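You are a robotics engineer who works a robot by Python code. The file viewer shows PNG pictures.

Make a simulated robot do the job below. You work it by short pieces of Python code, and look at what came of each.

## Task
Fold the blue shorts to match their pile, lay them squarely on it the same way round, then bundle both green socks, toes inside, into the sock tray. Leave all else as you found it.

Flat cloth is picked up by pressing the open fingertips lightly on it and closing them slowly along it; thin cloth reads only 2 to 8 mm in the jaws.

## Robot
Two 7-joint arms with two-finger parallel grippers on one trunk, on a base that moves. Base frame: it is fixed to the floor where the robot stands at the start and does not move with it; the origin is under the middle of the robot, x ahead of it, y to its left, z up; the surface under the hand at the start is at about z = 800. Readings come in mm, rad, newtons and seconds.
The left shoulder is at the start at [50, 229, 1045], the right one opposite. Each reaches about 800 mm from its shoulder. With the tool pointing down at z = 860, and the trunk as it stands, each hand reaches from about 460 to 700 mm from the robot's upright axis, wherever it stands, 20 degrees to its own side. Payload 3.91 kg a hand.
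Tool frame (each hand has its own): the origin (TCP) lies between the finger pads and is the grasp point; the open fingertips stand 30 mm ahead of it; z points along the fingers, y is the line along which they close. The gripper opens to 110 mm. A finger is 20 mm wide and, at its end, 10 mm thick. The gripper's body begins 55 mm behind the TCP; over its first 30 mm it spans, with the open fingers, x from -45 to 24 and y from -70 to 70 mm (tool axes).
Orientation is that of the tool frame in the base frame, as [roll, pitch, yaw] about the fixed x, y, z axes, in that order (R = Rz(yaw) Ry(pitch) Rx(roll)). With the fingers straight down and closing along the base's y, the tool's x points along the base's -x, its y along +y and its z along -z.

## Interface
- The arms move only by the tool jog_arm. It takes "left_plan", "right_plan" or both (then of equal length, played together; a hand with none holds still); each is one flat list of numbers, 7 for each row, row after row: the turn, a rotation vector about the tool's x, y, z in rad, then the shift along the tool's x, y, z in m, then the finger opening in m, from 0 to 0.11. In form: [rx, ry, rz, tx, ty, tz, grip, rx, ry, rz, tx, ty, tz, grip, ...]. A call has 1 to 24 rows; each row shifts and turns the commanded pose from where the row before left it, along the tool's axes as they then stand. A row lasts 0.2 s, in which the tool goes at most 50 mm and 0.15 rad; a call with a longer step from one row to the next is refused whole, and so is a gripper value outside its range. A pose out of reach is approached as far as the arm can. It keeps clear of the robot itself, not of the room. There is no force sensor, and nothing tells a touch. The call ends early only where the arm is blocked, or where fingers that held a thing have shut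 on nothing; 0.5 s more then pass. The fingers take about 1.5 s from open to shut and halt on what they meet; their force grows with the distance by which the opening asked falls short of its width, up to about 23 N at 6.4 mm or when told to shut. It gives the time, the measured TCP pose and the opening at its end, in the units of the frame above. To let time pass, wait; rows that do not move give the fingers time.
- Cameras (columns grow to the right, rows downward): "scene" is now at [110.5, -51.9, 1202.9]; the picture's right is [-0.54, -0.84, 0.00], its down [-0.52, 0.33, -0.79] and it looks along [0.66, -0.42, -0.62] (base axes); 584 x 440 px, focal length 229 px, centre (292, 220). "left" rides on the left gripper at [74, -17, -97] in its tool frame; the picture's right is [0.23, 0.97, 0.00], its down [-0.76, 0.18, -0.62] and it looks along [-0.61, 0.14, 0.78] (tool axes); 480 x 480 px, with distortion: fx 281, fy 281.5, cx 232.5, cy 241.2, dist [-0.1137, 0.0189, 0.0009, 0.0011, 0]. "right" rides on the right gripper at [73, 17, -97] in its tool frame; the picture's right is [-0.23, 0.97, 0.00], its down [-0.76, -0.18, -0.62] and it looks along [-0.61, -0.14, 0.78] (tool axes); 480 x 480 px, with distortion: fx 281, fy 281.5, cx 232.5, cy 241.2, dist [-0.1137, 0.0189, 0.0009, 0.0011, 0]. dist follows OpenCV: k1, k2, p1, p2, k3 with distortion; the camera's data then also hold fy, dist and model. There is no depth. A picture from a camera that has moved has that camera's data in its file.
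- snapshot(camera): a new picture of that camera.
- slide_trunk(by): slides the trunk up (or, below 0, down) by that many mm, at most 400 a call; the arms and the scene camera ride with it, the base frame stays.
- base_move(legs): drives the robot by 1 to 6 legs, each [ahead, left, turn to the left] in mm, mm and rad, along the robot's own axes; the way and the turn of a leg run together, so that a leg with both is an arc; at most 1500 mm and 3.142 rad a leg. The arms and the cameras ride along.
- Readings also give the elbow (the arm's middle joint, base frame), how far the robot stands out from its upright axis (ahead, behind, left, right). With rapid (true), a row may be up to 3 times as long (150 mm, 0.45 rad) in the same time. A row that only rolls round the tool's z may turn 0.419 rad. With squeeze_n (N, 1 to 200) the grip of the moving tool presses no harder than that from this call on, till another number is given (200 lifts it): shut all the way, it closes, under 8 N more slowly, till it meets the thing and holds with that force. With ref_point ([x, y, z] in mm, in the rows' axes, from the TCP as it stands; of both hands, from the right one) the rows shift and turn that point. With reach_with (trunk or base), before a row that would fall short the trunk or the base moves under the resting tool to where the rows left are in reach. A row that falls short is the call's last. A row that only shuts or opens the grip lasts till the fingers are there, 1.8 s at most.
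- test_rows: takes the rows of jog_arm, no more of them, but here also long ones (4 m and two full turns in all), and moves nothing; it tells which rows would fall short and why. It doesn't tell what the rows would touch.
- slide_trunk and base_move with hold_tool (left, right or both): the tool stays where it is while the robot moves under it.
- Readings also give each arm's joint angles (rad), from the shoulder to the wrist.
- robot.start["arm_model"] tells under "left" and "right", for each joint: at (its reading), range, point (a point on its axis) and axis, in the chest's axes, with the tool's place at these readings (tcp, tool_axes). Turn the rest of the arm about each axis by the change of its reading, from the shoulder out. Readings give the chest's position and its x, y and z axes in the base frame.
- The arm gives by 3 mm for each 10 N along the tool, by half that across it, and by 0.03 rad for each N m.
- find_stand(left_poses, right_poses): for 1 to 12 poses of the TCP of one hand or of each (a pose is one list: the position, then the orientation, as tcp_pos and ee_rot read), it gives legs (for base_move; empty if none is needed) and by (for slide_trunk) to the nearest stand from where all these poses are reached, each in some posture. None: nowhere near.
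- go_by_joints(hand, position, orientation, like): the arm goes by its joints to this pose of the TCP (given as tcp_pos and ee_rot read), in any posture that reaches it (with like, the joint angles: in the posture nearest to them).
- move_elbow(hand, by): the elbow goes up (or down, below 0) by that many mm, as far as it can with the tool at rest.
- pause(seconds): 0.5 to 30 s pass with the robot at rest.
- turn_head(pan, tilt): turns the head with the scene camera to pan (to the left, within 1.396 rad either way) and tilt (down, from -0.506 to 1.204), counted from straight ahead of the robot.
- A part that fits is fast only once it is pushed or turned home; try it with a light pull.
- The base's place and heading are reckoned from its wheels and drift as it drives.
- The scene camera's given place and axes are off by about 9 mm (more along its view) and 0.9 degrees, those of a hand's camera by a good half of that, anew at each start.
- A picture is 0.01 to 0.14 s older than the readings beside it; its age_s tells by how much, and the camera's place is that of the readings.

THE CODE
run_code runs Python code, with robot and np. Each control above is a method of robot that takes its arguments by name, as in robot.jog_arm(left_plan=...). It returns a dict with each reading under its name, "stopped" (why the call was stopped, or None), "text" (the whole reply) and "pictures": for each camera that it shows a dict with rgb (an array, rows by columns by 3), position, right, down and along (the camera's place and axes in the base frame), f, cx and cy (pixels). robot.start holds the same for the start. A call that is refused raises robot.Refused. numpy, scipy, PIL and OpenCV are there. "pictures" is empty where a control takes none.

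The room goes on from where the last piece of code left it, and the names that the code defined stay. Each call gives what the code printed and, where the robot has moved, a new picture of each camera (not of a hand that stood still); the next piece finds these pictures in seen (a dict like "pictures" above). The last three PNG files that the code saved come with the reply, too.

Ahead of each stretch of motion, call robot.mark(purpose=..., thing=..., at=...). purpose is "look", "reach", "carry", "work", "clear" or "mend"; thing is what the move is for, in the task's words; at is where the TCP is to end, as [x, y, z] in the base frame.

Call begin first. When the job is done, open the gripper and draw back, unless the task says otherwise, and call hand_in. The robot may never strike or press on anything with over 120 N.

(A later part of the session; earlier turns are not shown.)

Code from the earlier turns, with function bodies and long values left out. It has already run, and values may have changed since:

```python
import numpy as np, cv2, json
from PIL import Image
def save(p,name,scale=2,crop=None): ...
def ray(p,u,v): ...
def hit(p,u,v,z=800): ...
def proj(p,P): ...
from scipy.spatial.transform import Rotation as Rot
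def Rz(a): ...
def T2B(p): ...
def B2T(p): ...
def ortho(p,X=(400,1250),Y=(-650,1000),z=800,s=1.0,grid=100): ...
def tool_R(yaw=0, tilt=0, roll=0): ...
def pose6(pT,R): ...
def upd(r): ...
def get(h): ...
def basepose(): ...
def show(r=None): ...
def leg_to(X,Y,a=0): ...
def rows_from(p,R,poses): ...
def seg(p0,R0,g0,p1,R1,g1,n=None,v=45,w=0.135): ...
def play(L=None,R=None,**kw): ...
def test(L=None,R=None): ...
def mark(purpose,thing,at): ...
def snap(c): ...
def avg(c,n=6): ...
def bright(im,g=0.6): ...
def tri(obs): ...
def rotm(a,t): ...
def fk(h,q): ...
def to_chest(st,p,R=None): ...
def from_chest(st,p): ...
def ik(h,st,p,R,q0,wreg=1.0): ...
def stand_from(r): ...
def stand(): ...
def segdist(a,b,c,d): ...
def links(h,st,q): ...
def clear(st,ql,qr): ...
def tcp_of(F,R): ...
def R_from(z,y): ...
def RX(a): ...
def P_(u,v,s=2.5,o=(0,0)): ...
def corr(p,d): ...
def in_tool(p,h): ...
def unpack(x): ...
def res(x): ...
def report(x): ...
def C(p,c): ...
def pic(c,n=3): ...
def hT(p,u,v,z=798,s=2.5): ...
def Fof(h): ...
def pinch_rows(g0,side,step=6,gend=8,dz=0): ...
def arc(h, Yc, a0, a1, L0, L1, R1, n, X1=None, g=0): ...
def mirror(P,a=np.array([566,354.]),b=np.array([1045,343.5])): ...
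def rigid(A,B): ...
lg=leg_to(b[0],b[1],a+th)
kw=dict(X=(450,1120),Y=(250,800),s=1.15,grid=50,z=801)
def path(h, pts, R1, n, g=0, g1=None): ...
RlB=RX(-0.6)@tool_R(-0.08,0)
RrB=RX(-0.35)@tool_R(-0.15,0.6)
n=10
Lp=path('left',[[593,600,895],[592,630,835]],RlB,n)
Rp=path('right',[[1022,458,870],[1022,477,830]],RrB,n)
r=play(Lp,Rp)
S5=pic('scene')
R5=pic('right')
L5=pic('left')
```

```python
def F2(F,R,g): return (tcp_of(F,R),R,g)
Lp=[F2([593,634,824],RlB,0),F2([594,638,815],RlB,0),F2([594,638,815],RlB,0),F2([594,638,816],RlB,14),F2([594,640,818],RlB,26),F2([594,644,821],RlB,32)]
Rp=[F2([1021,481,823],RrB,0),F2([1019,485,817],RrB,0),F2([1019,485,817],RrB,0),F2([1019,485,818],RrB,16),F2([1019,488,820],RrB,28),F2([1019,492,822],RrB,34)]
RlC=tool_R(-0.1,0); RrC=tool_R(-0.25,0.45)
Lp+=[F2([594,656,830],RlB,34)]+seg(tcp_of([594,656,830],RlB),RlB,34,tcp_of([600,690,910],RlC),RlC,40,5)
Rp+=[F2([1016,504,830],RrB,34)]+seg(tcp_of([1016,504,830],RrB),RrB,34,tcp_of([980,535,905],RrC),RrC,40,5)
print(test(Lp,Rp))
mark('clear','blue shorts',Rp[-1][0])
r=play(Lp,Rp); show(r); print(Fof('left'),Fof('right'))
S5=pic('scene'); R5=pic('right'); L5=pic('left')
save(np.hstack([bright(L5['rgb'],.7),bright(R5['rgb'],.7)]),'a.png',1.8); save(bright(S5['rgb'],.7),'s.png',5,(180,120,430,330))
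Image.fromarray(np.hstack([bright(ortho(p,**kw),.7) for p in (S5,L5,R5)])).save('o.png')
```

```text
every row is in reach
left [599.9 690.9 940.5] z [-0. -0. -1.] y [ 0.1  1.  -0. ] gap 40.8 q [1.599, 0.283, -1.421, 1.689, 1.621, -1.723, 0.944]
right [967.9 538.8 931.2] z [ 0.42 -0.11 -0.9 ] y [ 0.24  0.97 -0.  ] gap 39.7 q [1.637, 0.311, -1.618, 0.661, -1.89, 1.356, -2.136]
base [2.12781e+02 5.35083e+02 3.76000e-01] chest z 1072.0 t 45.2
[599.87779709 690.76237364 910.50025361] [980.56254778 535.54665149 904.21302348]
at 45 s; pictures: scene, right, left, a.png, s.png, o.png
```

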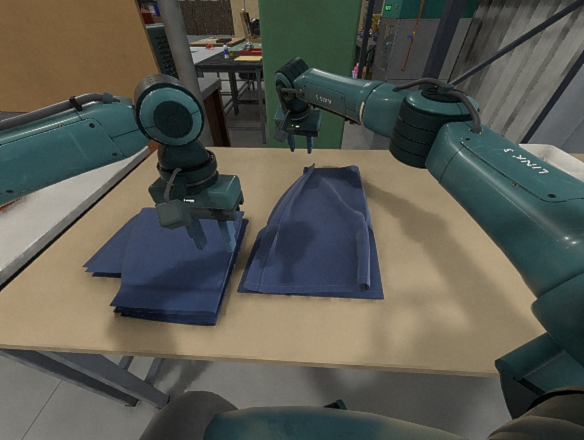

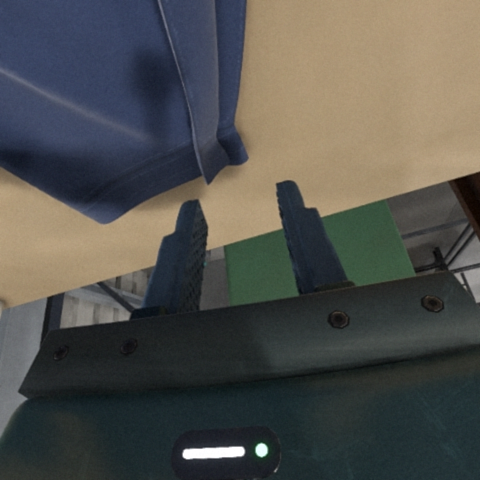

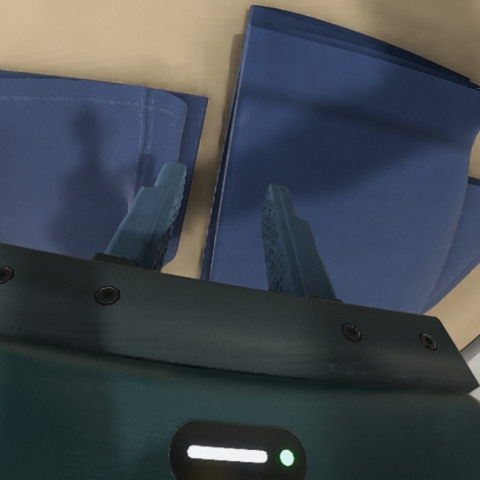

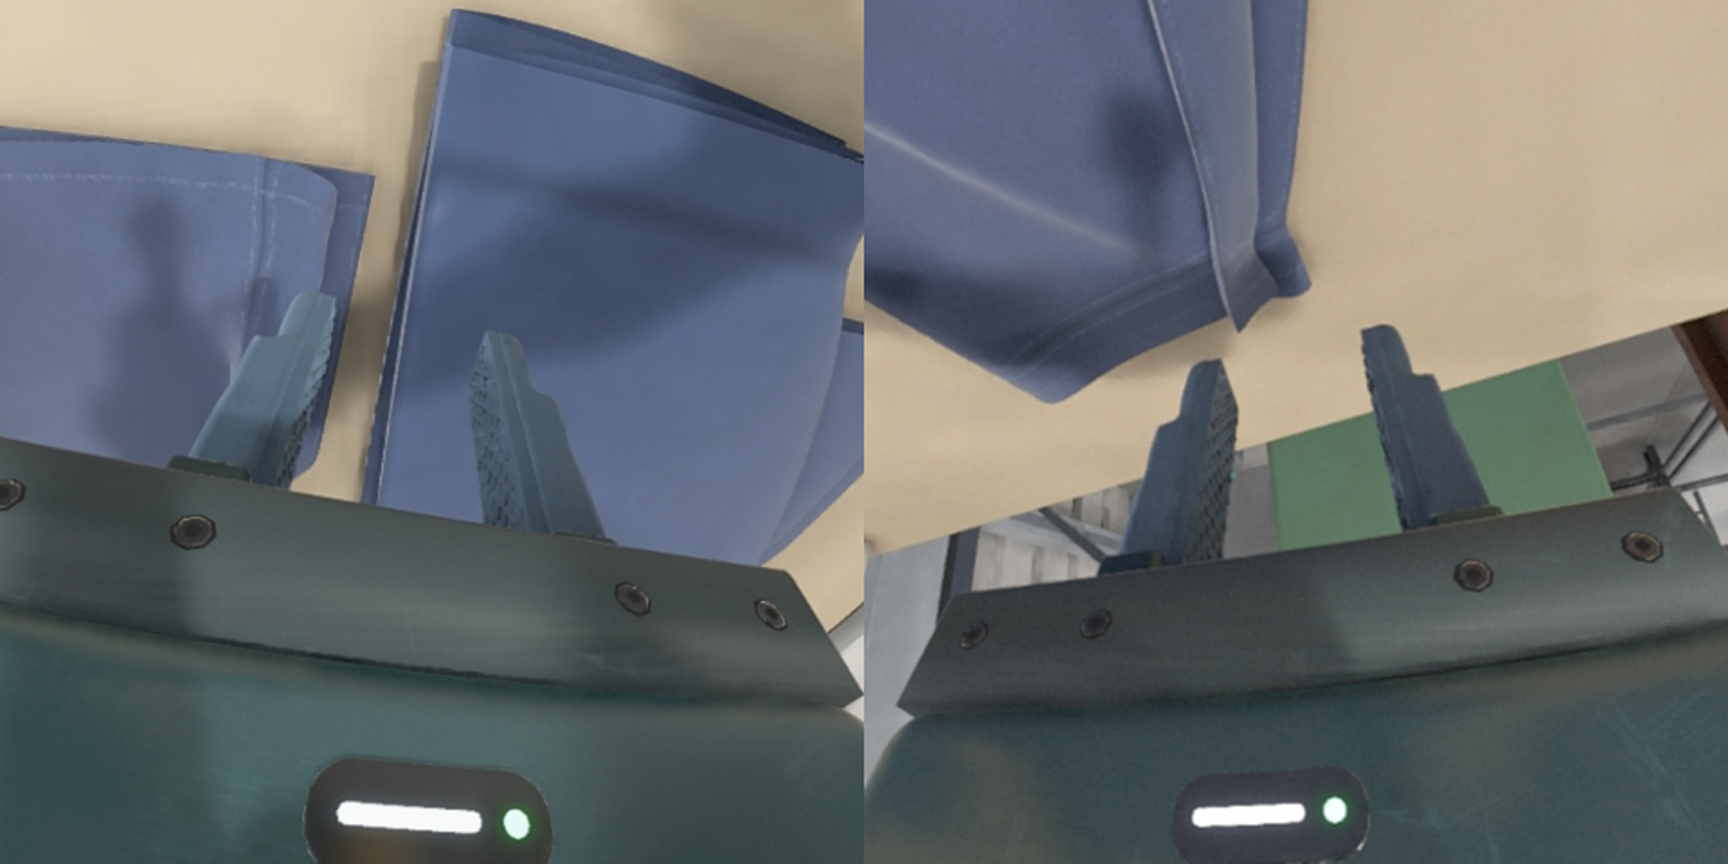

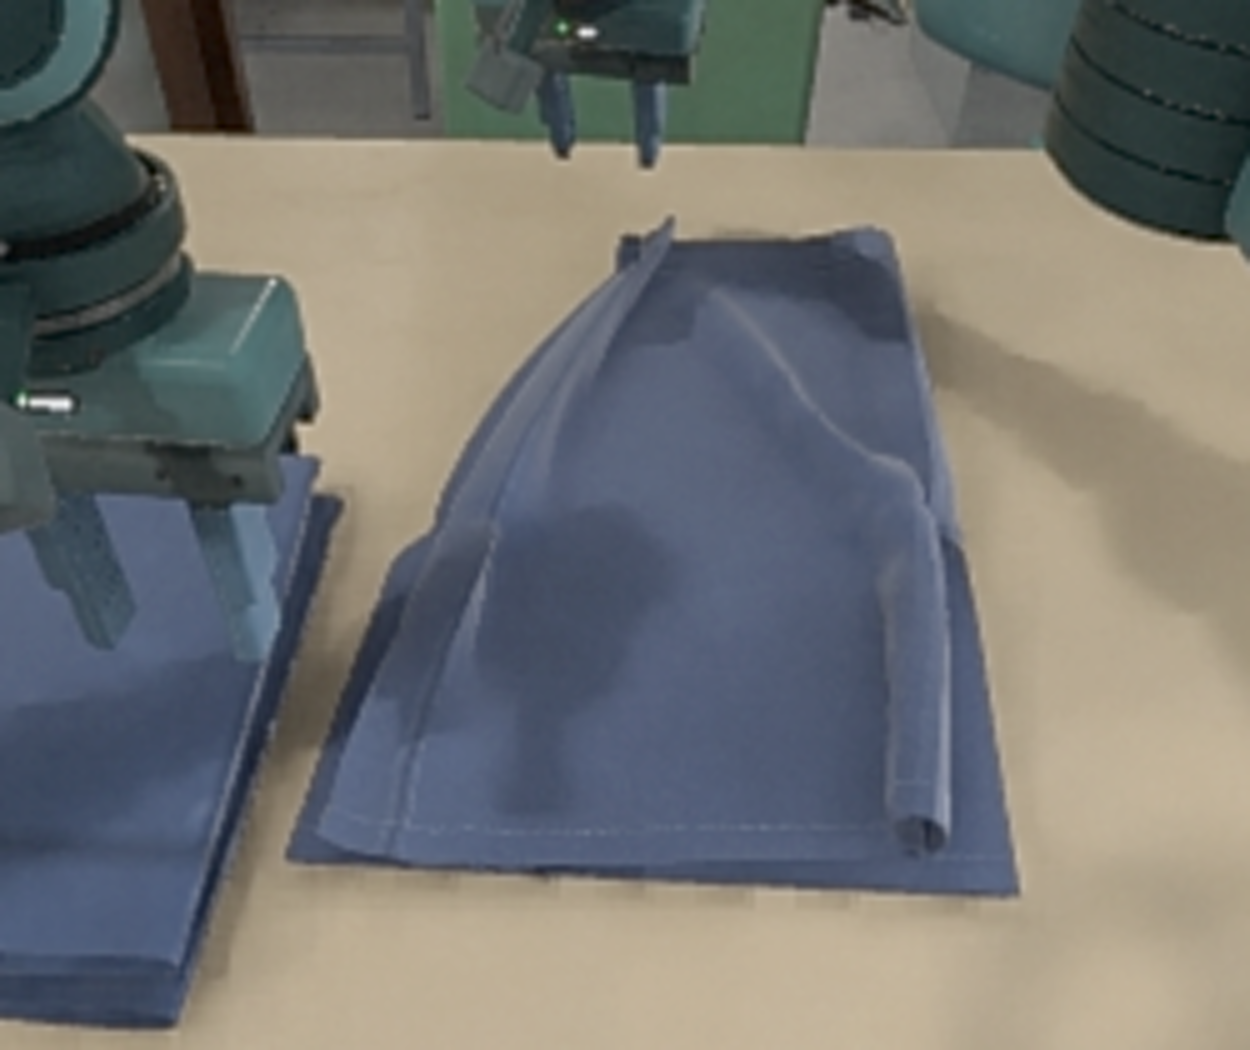

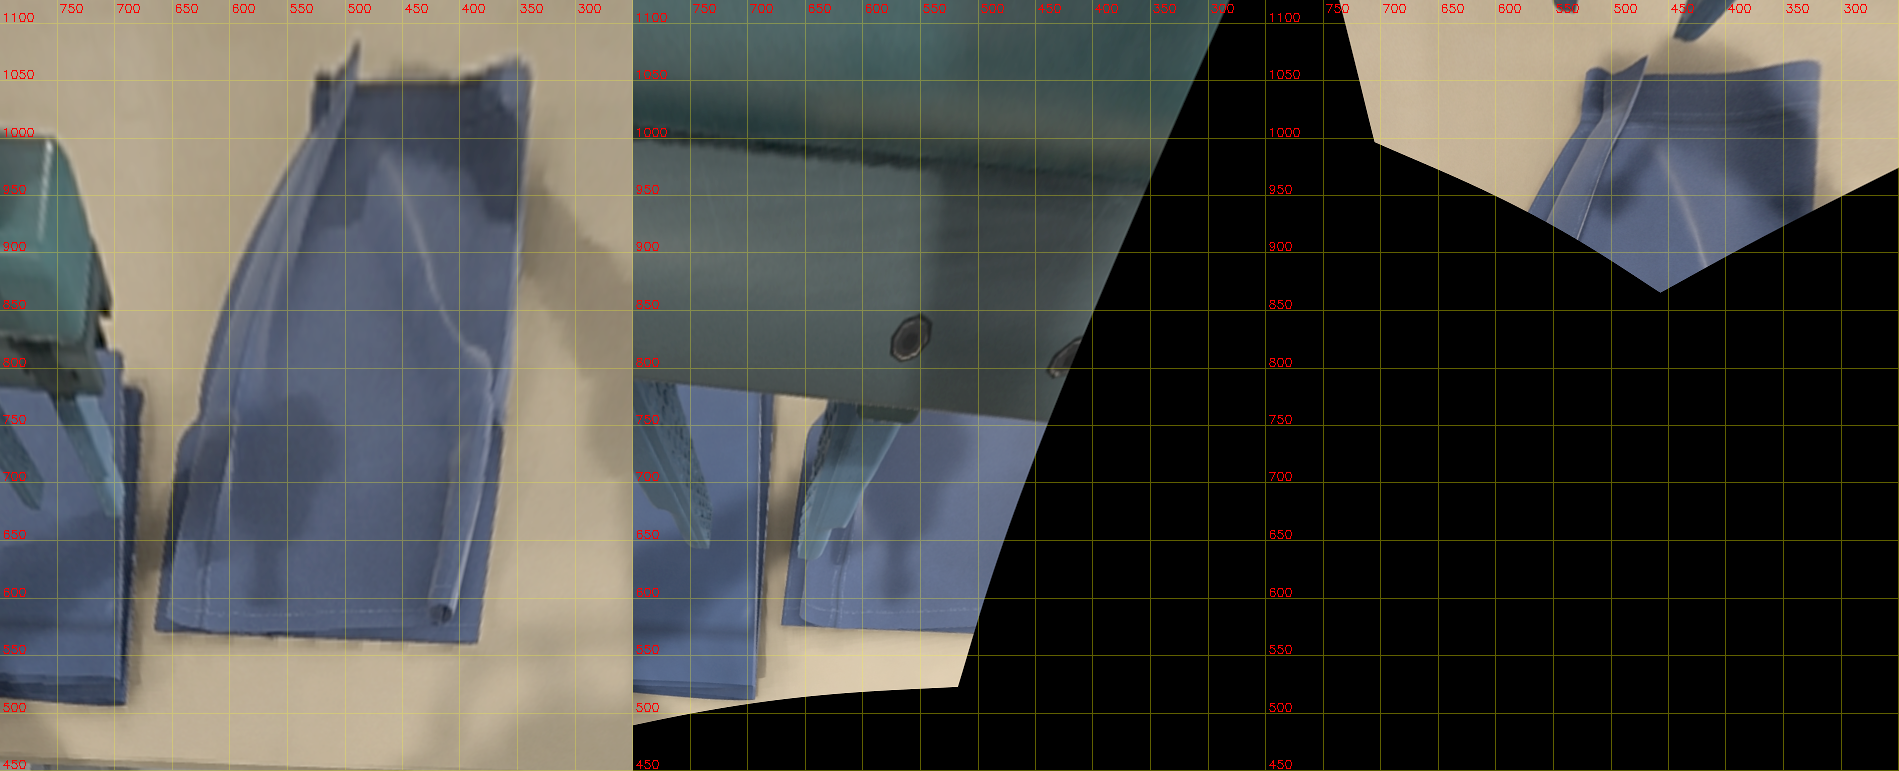

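```python
Sa,Ra,La=S5,R5,L5
RlD=tool_R(0.08,0); RrD=tool_R(0.35,0.3)
n=6
Lp=path('left',[[632,620,868]],RlD,n,g=40); Rp=path('right',[[925,548,872]],RrD,n,g=40)
print(test(Lp,Rp))
mark('mend','blue shorts',Rp[-1][0])
r=play(Lp,Rp); show(r); print(Fof('left'),Fof('right'))
S5=pic('scene'); R5=pic('right'); L5=pic('left')
save(np.hstack([bright(L5['rgb'][:320,60:420],.6),bright(R5['rgb'][:320,60:420],.6)]),'a.png',2.6); save(bright(S5['rgb'],.6),'s.png',7,(220,140,400,310))
Image.fromarray(np.hstack([bright(ortho(p,X=(540,1100),Y=(420,720),s=2,grid=20,z=808),.6) for p in (S5,L5,R5)])).save('o.png')
```

```text
every row is in reach
left [632.2 619.8 897.2] z [-0.  0. -1.] y [-0.08  1.    0.  ] gap 40.8 q [1.538, 0.04, -1.484, 1.471, 1.527, -1.655, 1.138]
right [916.6 545.1 901. ] z [ 0.27  0.1  -0.96] y [-0.34  0.94  0.  ] gap 39.7 q [1.58, 0.515, -1.548, 0.993, -1.723, 1.337, -2.625]
base [2.12873e+02 5.35121e+02 3.76000e-01] chest z 1072.0 t 46.9
[632.17440573 619.84122678 867.20003805] [924.85734008 548.14967027 872.3134739 ]
at 47 s; pictures: scene, right, left, a.png, s.png, o.png
```

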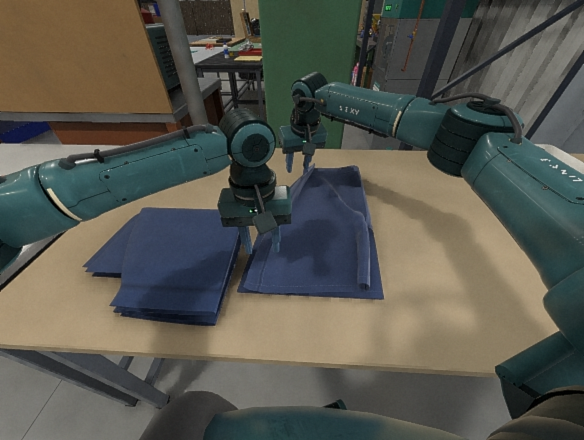

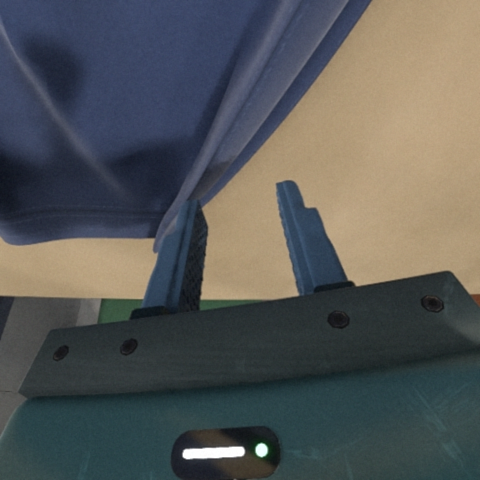

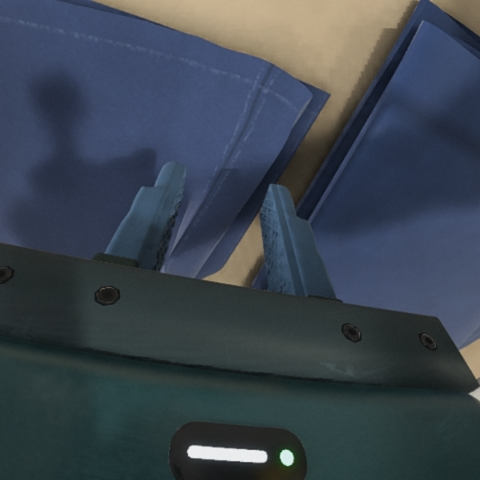

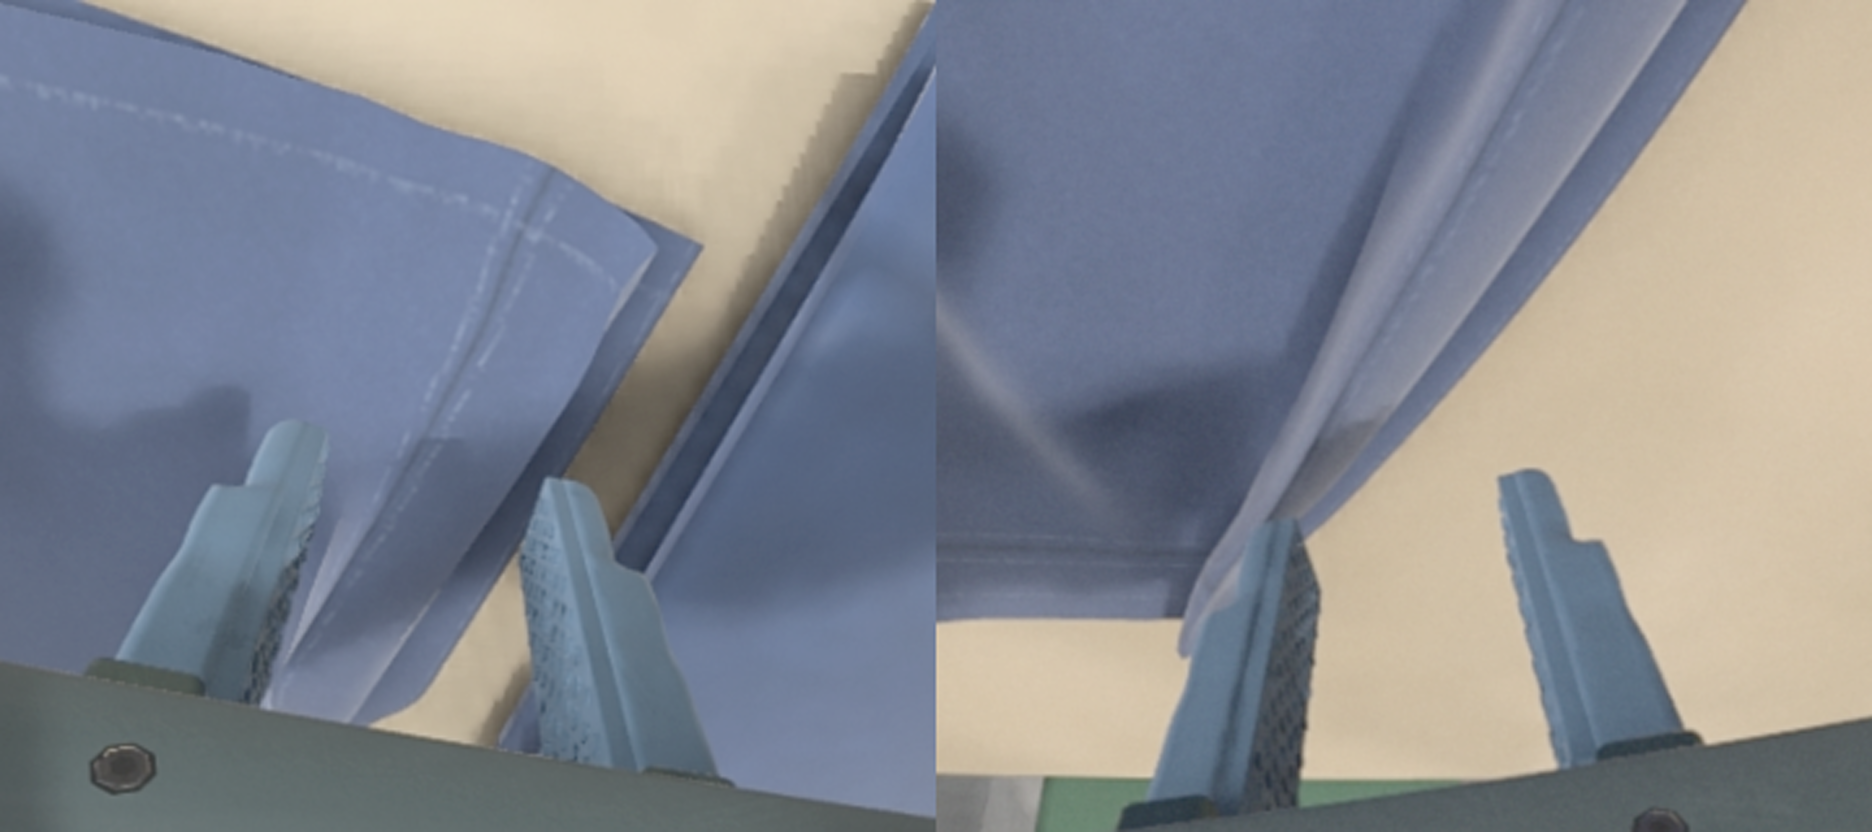

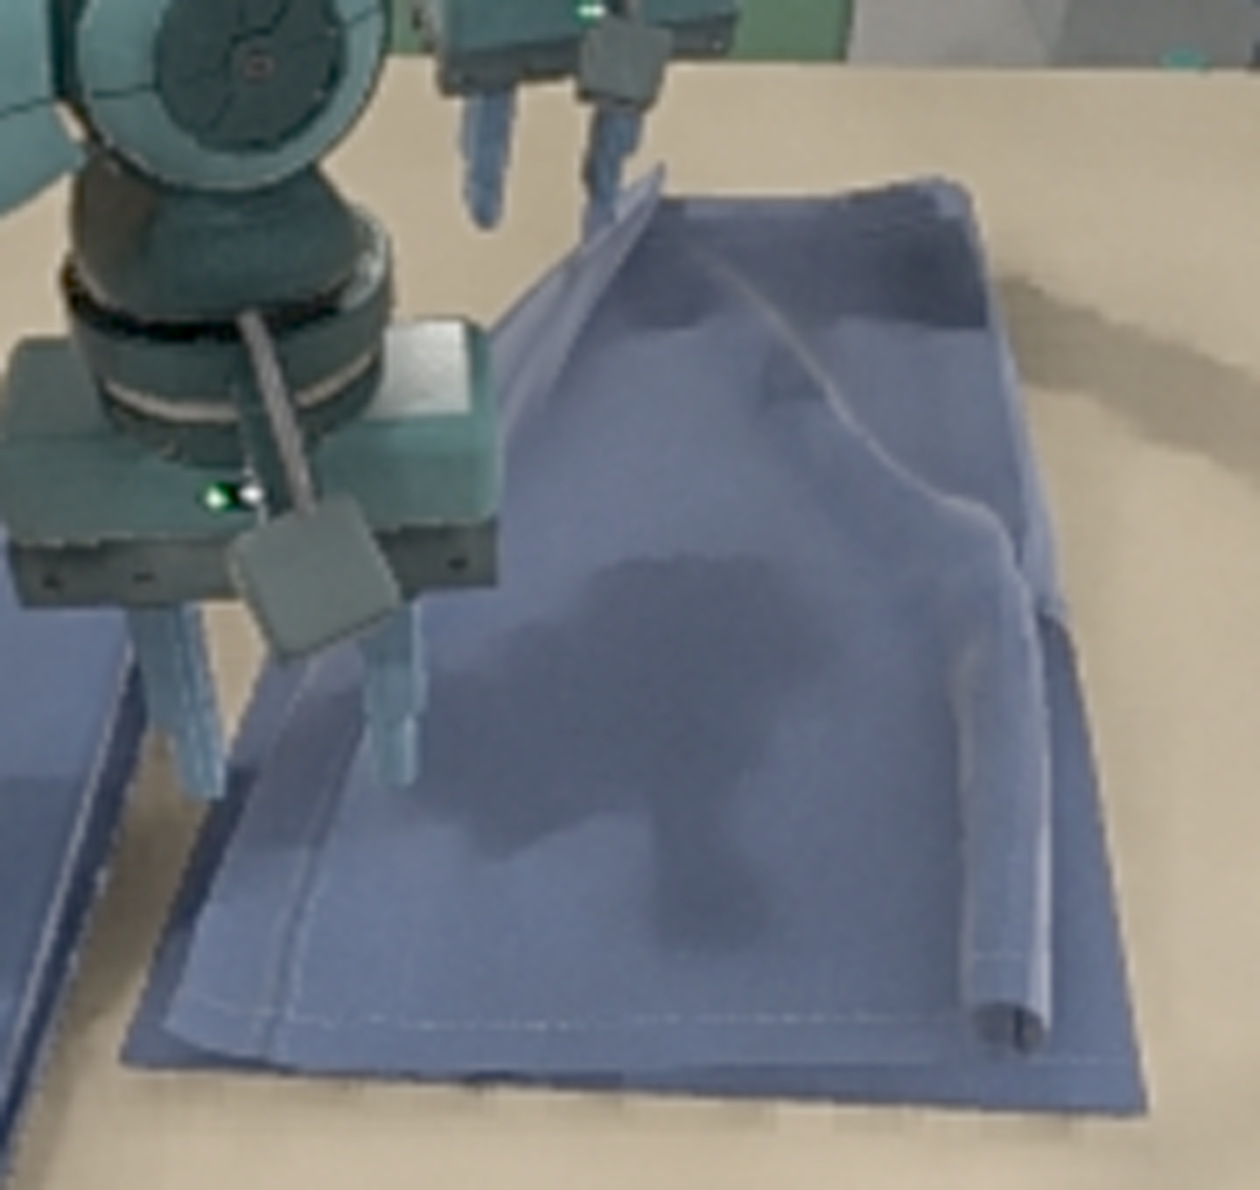

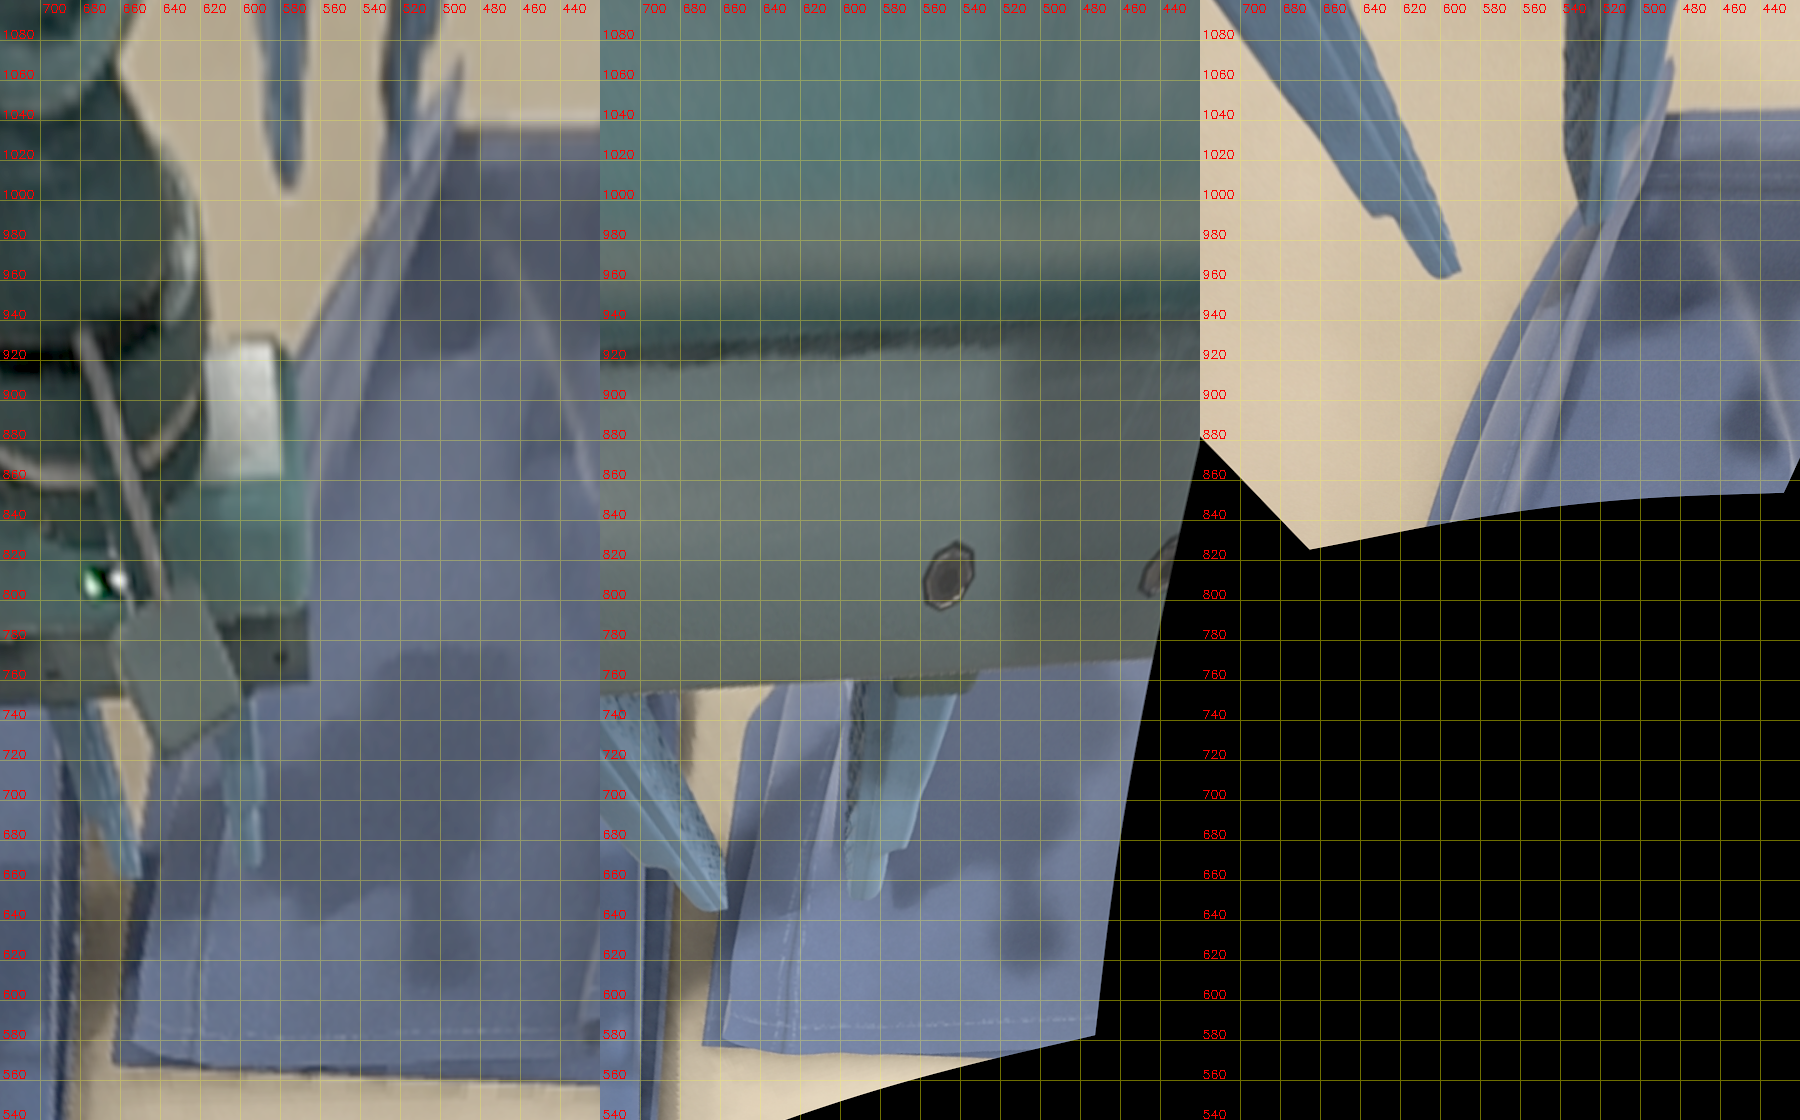

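```python
RlD=tool_R(0.08,0); RrD=tool_R(0.38,0.3)
FL=np.array([620,623,806.]); FR=np.array([928,546,810.5])
Lp=[F2(FL+[3,-1,36],RlD,40),F2(FL+[0,0,16],RlD,40),F2(FL+[0,0,6],RlD,40),F2(FL,RlD,40)]
Rp=[F2(FR+[-1,1,36],RrD,46),F2(FR+[0,0,16],RrD,46),F2(FR+[0,0,6],RrD,46),F2(FR,RrD,46)]
mark('mend','blue shorts',Rp[-1][0])
r=play(Lp,Rp); print(Fof('left'),Fof('right'))
Rb=pic('right',1); Lb=pic('left',1)
r=upd(robot.jog_arm(left_plan=sum([[0,0,0,0,0,0,g/1000] for g in (34,28,22,16,0,0,0)],[]),right_plan=sum([[0,0,0,0,0,0,g/1000] for g in (39,32,25,17,0,0,0)],[]))); show(r); print(Fof('left'),Fof('right'))
R5=pic('right'); L5=pic('left')
save(np.vstack([np.hstack([bright(a['rgb'][20:280,60:420],.6),bright(b['rgb'][20:280,60:420],.6)]) for a,b in((Lb,Rb),(L5,R5))]),'a.png',2.3)
```

```text
[620.34725179 622.77913908 806.80027805] [927.67731792 545.92936548 810.25773017]
left [619.8 622.9 836.5] z [ 0.  0. -1.] y [-0.08  1.    0.  ] gap 0.0 q [1.456, 0.072, -1.576, 1.529, 1.452, -1.553, 1.166]
right [919.9 542.7 839.1] z [ 0.27  0.11 -0.96] y [-0.37  0.93  0.  ] gap 2.7 q [1.48, 0.508, -1.566, 0.96, -1.749, 1.225, -2.663]
base [2.12873e+02 5.35121e+02 3.76000e-01] chest z 1069.9 t 55.8
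[619.97999309 623.00281106 806.5005686 ] [928.07389815 545.9834744  810.42226782]
at 56 s; pictures: scene, right, left, a.png
```

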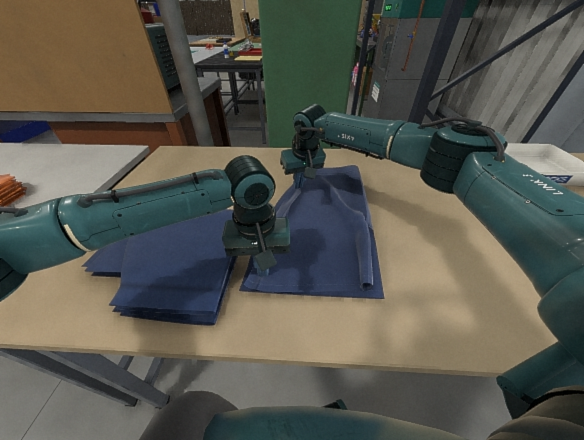

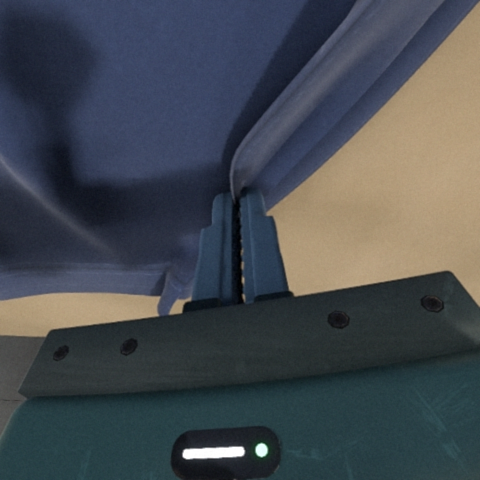

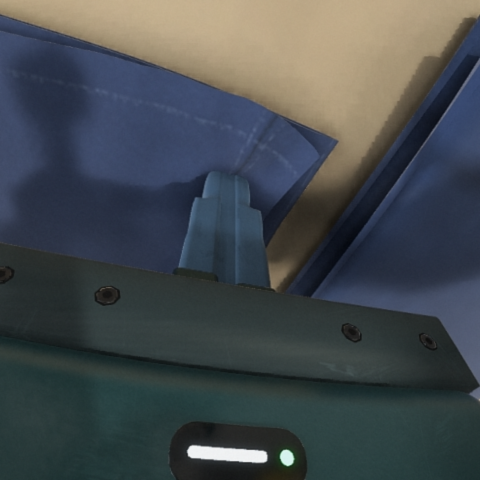

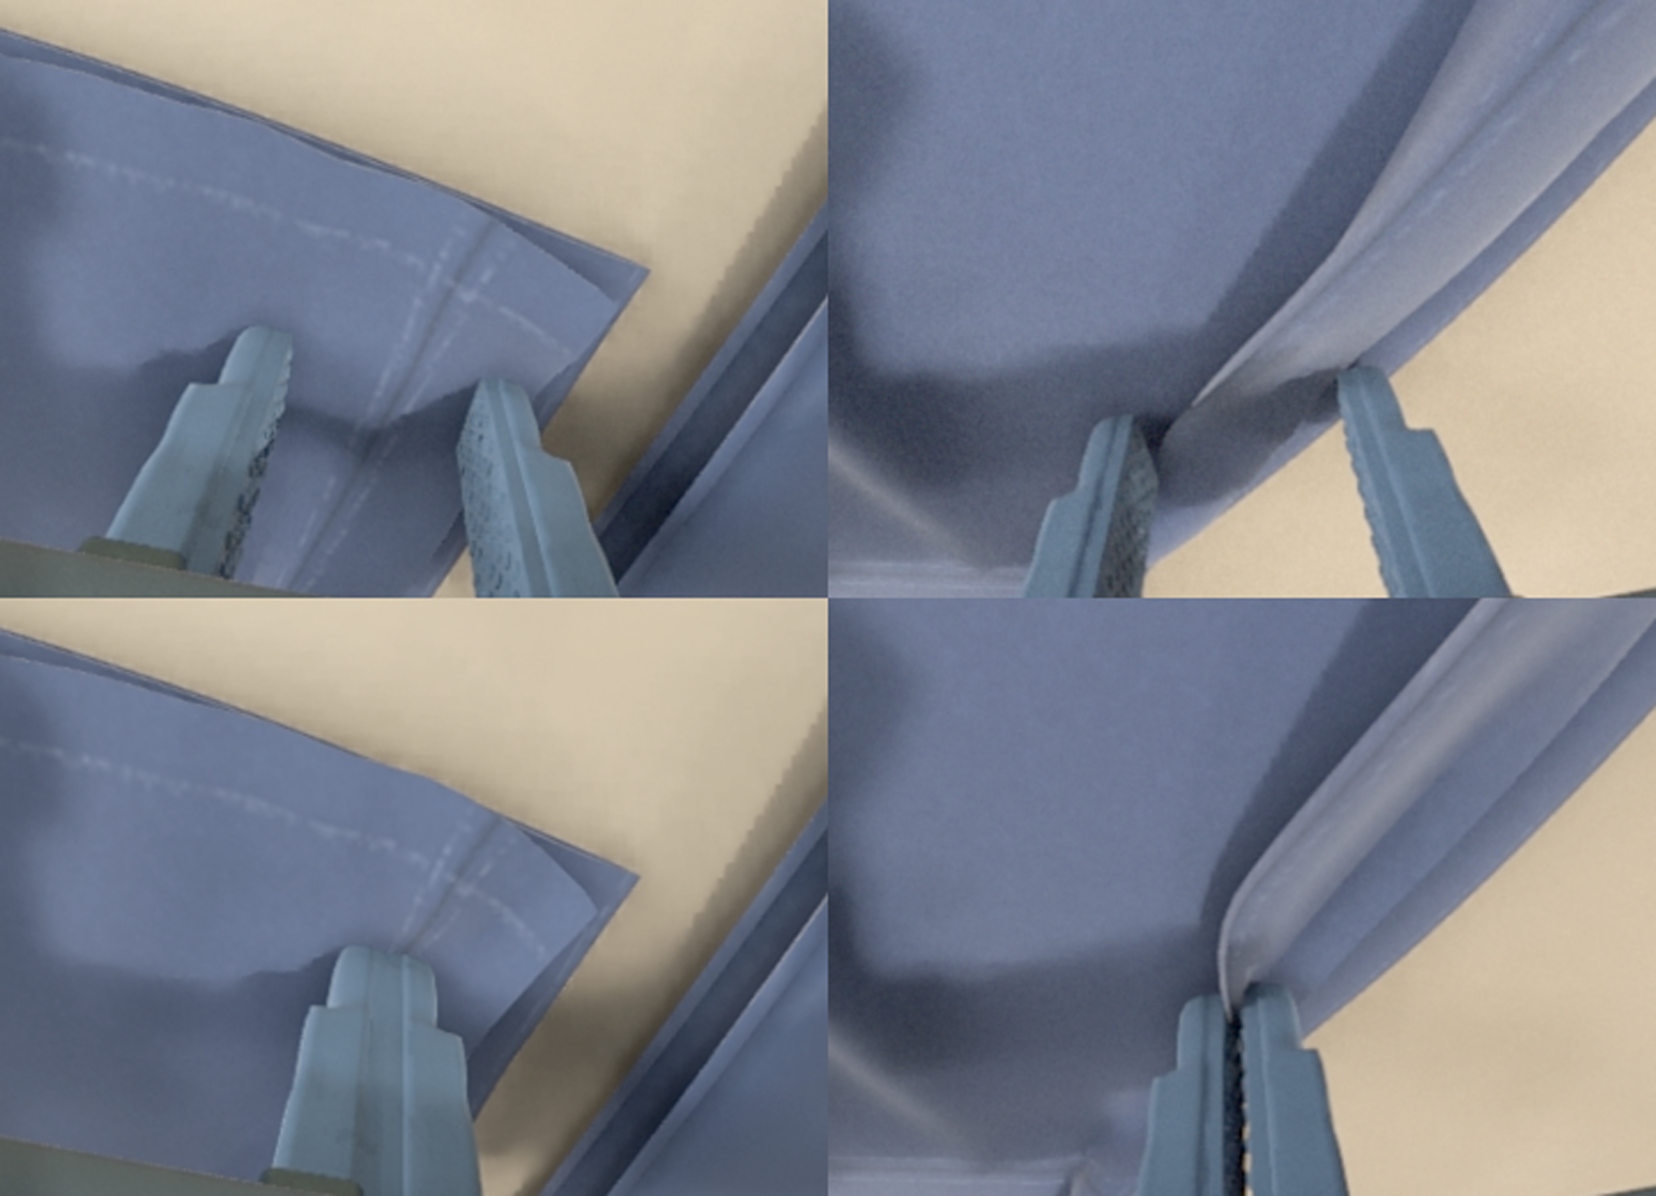

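```python
FL=np.array([628,620,803.2])
Lp=[F2([621,623,813],RlD,0),F2([624,622,816],RlD,16),F2([626,621,816],RlD,30),F2(FL+[0,0,11],RlD,44),F2(FL+[0,0,5],RlD,44),F2(FL,RlD,44)]
mark('mend','blue shorts',Lp[-1][0])
r=play(Lp); print(Fof('left'))
Lb=pic('left',1)
def close_rows(g0,step=6,shift=0.0004):
    # slow close; a tiny sideways shift keeps the rows at 0.2 s
    gs=[g for g in np.arange(g0-step,12,-step)]+[0,0,0]
    return sum([[0,0,0,0,shift*(1 if i%2 else -1),0,float(g)/1000] for i,g in enumerate(gs)],[])
r=upd(robot.jog_arm(left_plan=close_rows(44))); show(r); print(Fof('left'),Fof('right'))
L5=pic('left')
save(np.hstack([bright(a['rgb'][20:280,60:420],.6) for a in(Lb,L5)]),'a.png',2.6)
```

```text
[628.06464878 619.35424497 805.30070916]
left [628.5 619.1 835.4] z [ 0.   -0.01 -1.  ] y [-0.08  1.   -0.01] gap 9.8 q [1.447, 0.051, -1.567, 1.48, 1.452, -1.55, 1.134]
right [919.7 542.8 838.8] z [ 0.27  0.11 -0.96] y [-0.37  0.93  0.  ] gap 2.7 q [1.48, 0.508, -1.566, 0.96, -1.749, 1.225, -2.663]
base [2.12781e+02 5.35083e+02 3.76000e-01] chest z 1069.9 t 59.8
[628.56754311 618.8896848  805.4011075 ] [927.90463685 546.12959289 810.12226782]
at 60 s; pictures: scene, left, a.png
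```

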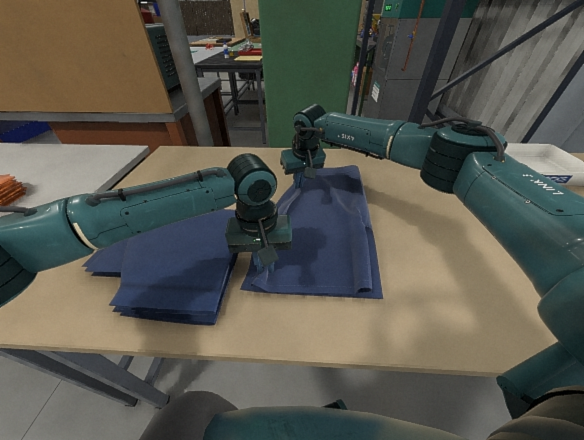

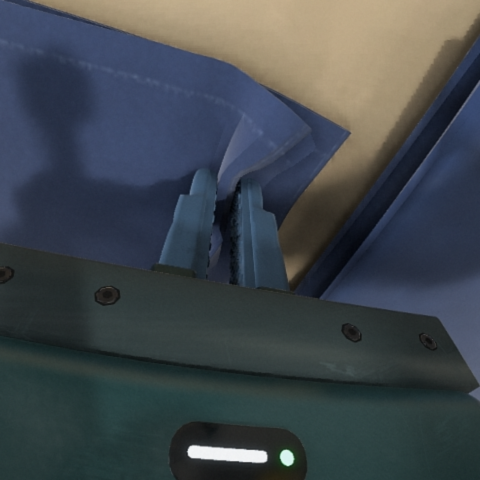

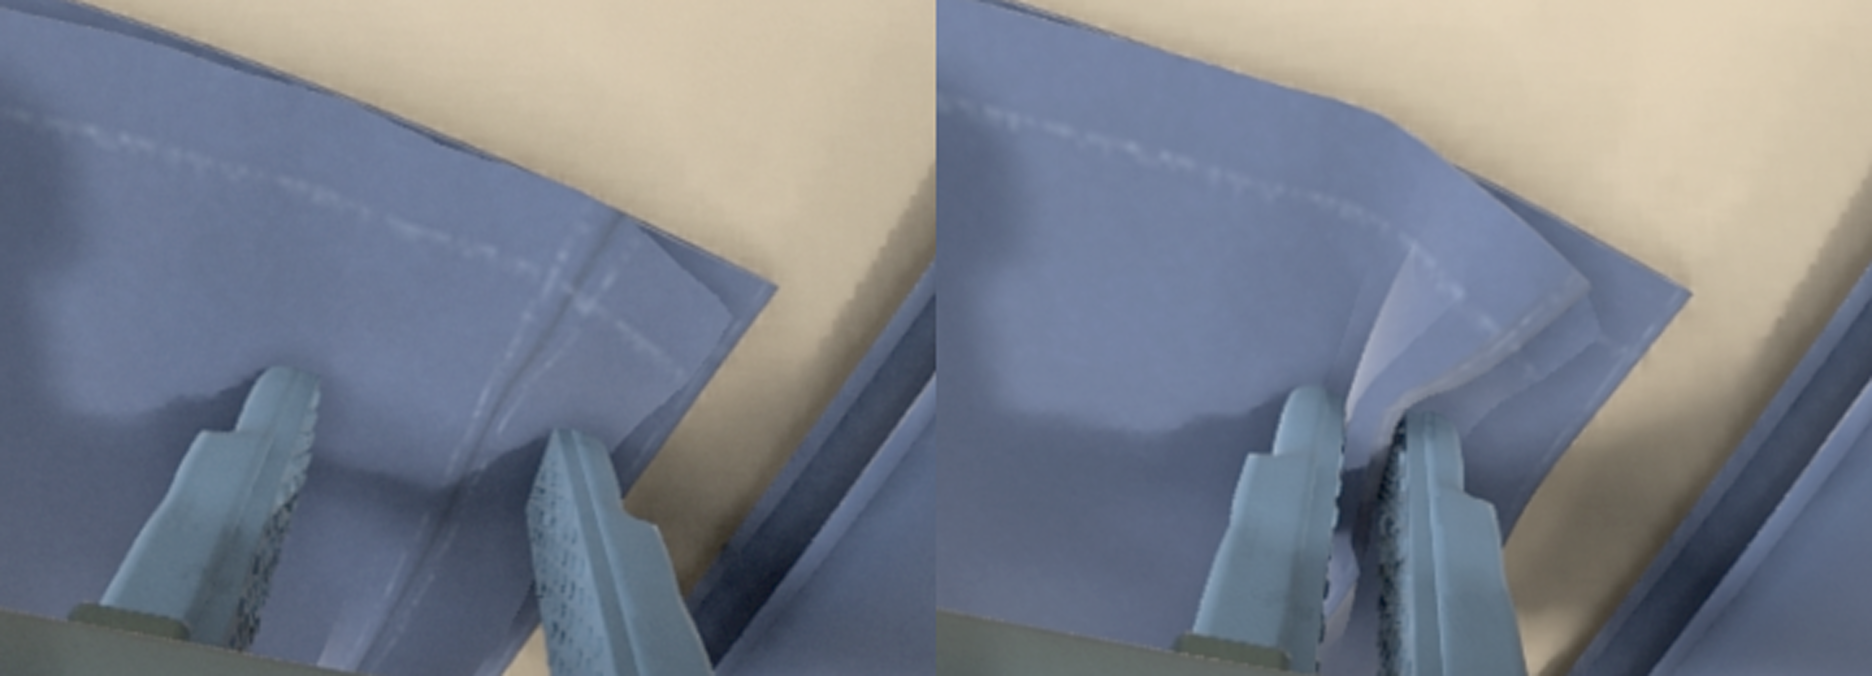

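```python
n=5
Lp=path('left',[[628,622,852]],RlD,n); Rp=path('right',[[927,543,850]],RrD,n)
mark('mend','blue shorts',Lp[-1][0])
r=play(Lp,Rp); show(r); print(Fof('left'),Fof('right'))
def look(sc=(220,140,400,310),s=7,hands=('left','right'),g=.6):
    global S5,R5,L5
    S5=pic('scene'); R5=pic('right'); L5=pic('left')
    save(np.hstack([bright(L5['rgb'][:340],g),bright(R5['rgb'][:340],g)]),'a.png',1.95); save(bright(S5['rgb'],g),'s.png',s,sc)
look()
```

```text
left [627.7 622.8 879.3] z [-0.  0. -1.] y [-0.08  1.    0.  ] gap 9.3 q [1.513, 0.058, -1.504, 1.499, 1.508, -1.63, 1.143]
right [919.1 539.6 878.5] z [ 0.27  0.11 -0.96] y [-0.37  0.93 -0.  ] gap 2.7 q [1.543, 0.527, -1.55, 0.993, -1.73, 1.297, -2.662]
base [2.12781e+02 5.35083e+02 3.76000e-01] chest z 1069.9 t 61.5
[627.67392208 622.84029805 849.30003805] [927.31299047 542.86757072 849.82223648]
at 61 s; pictures: scene, right, left, a.png, s.png
```

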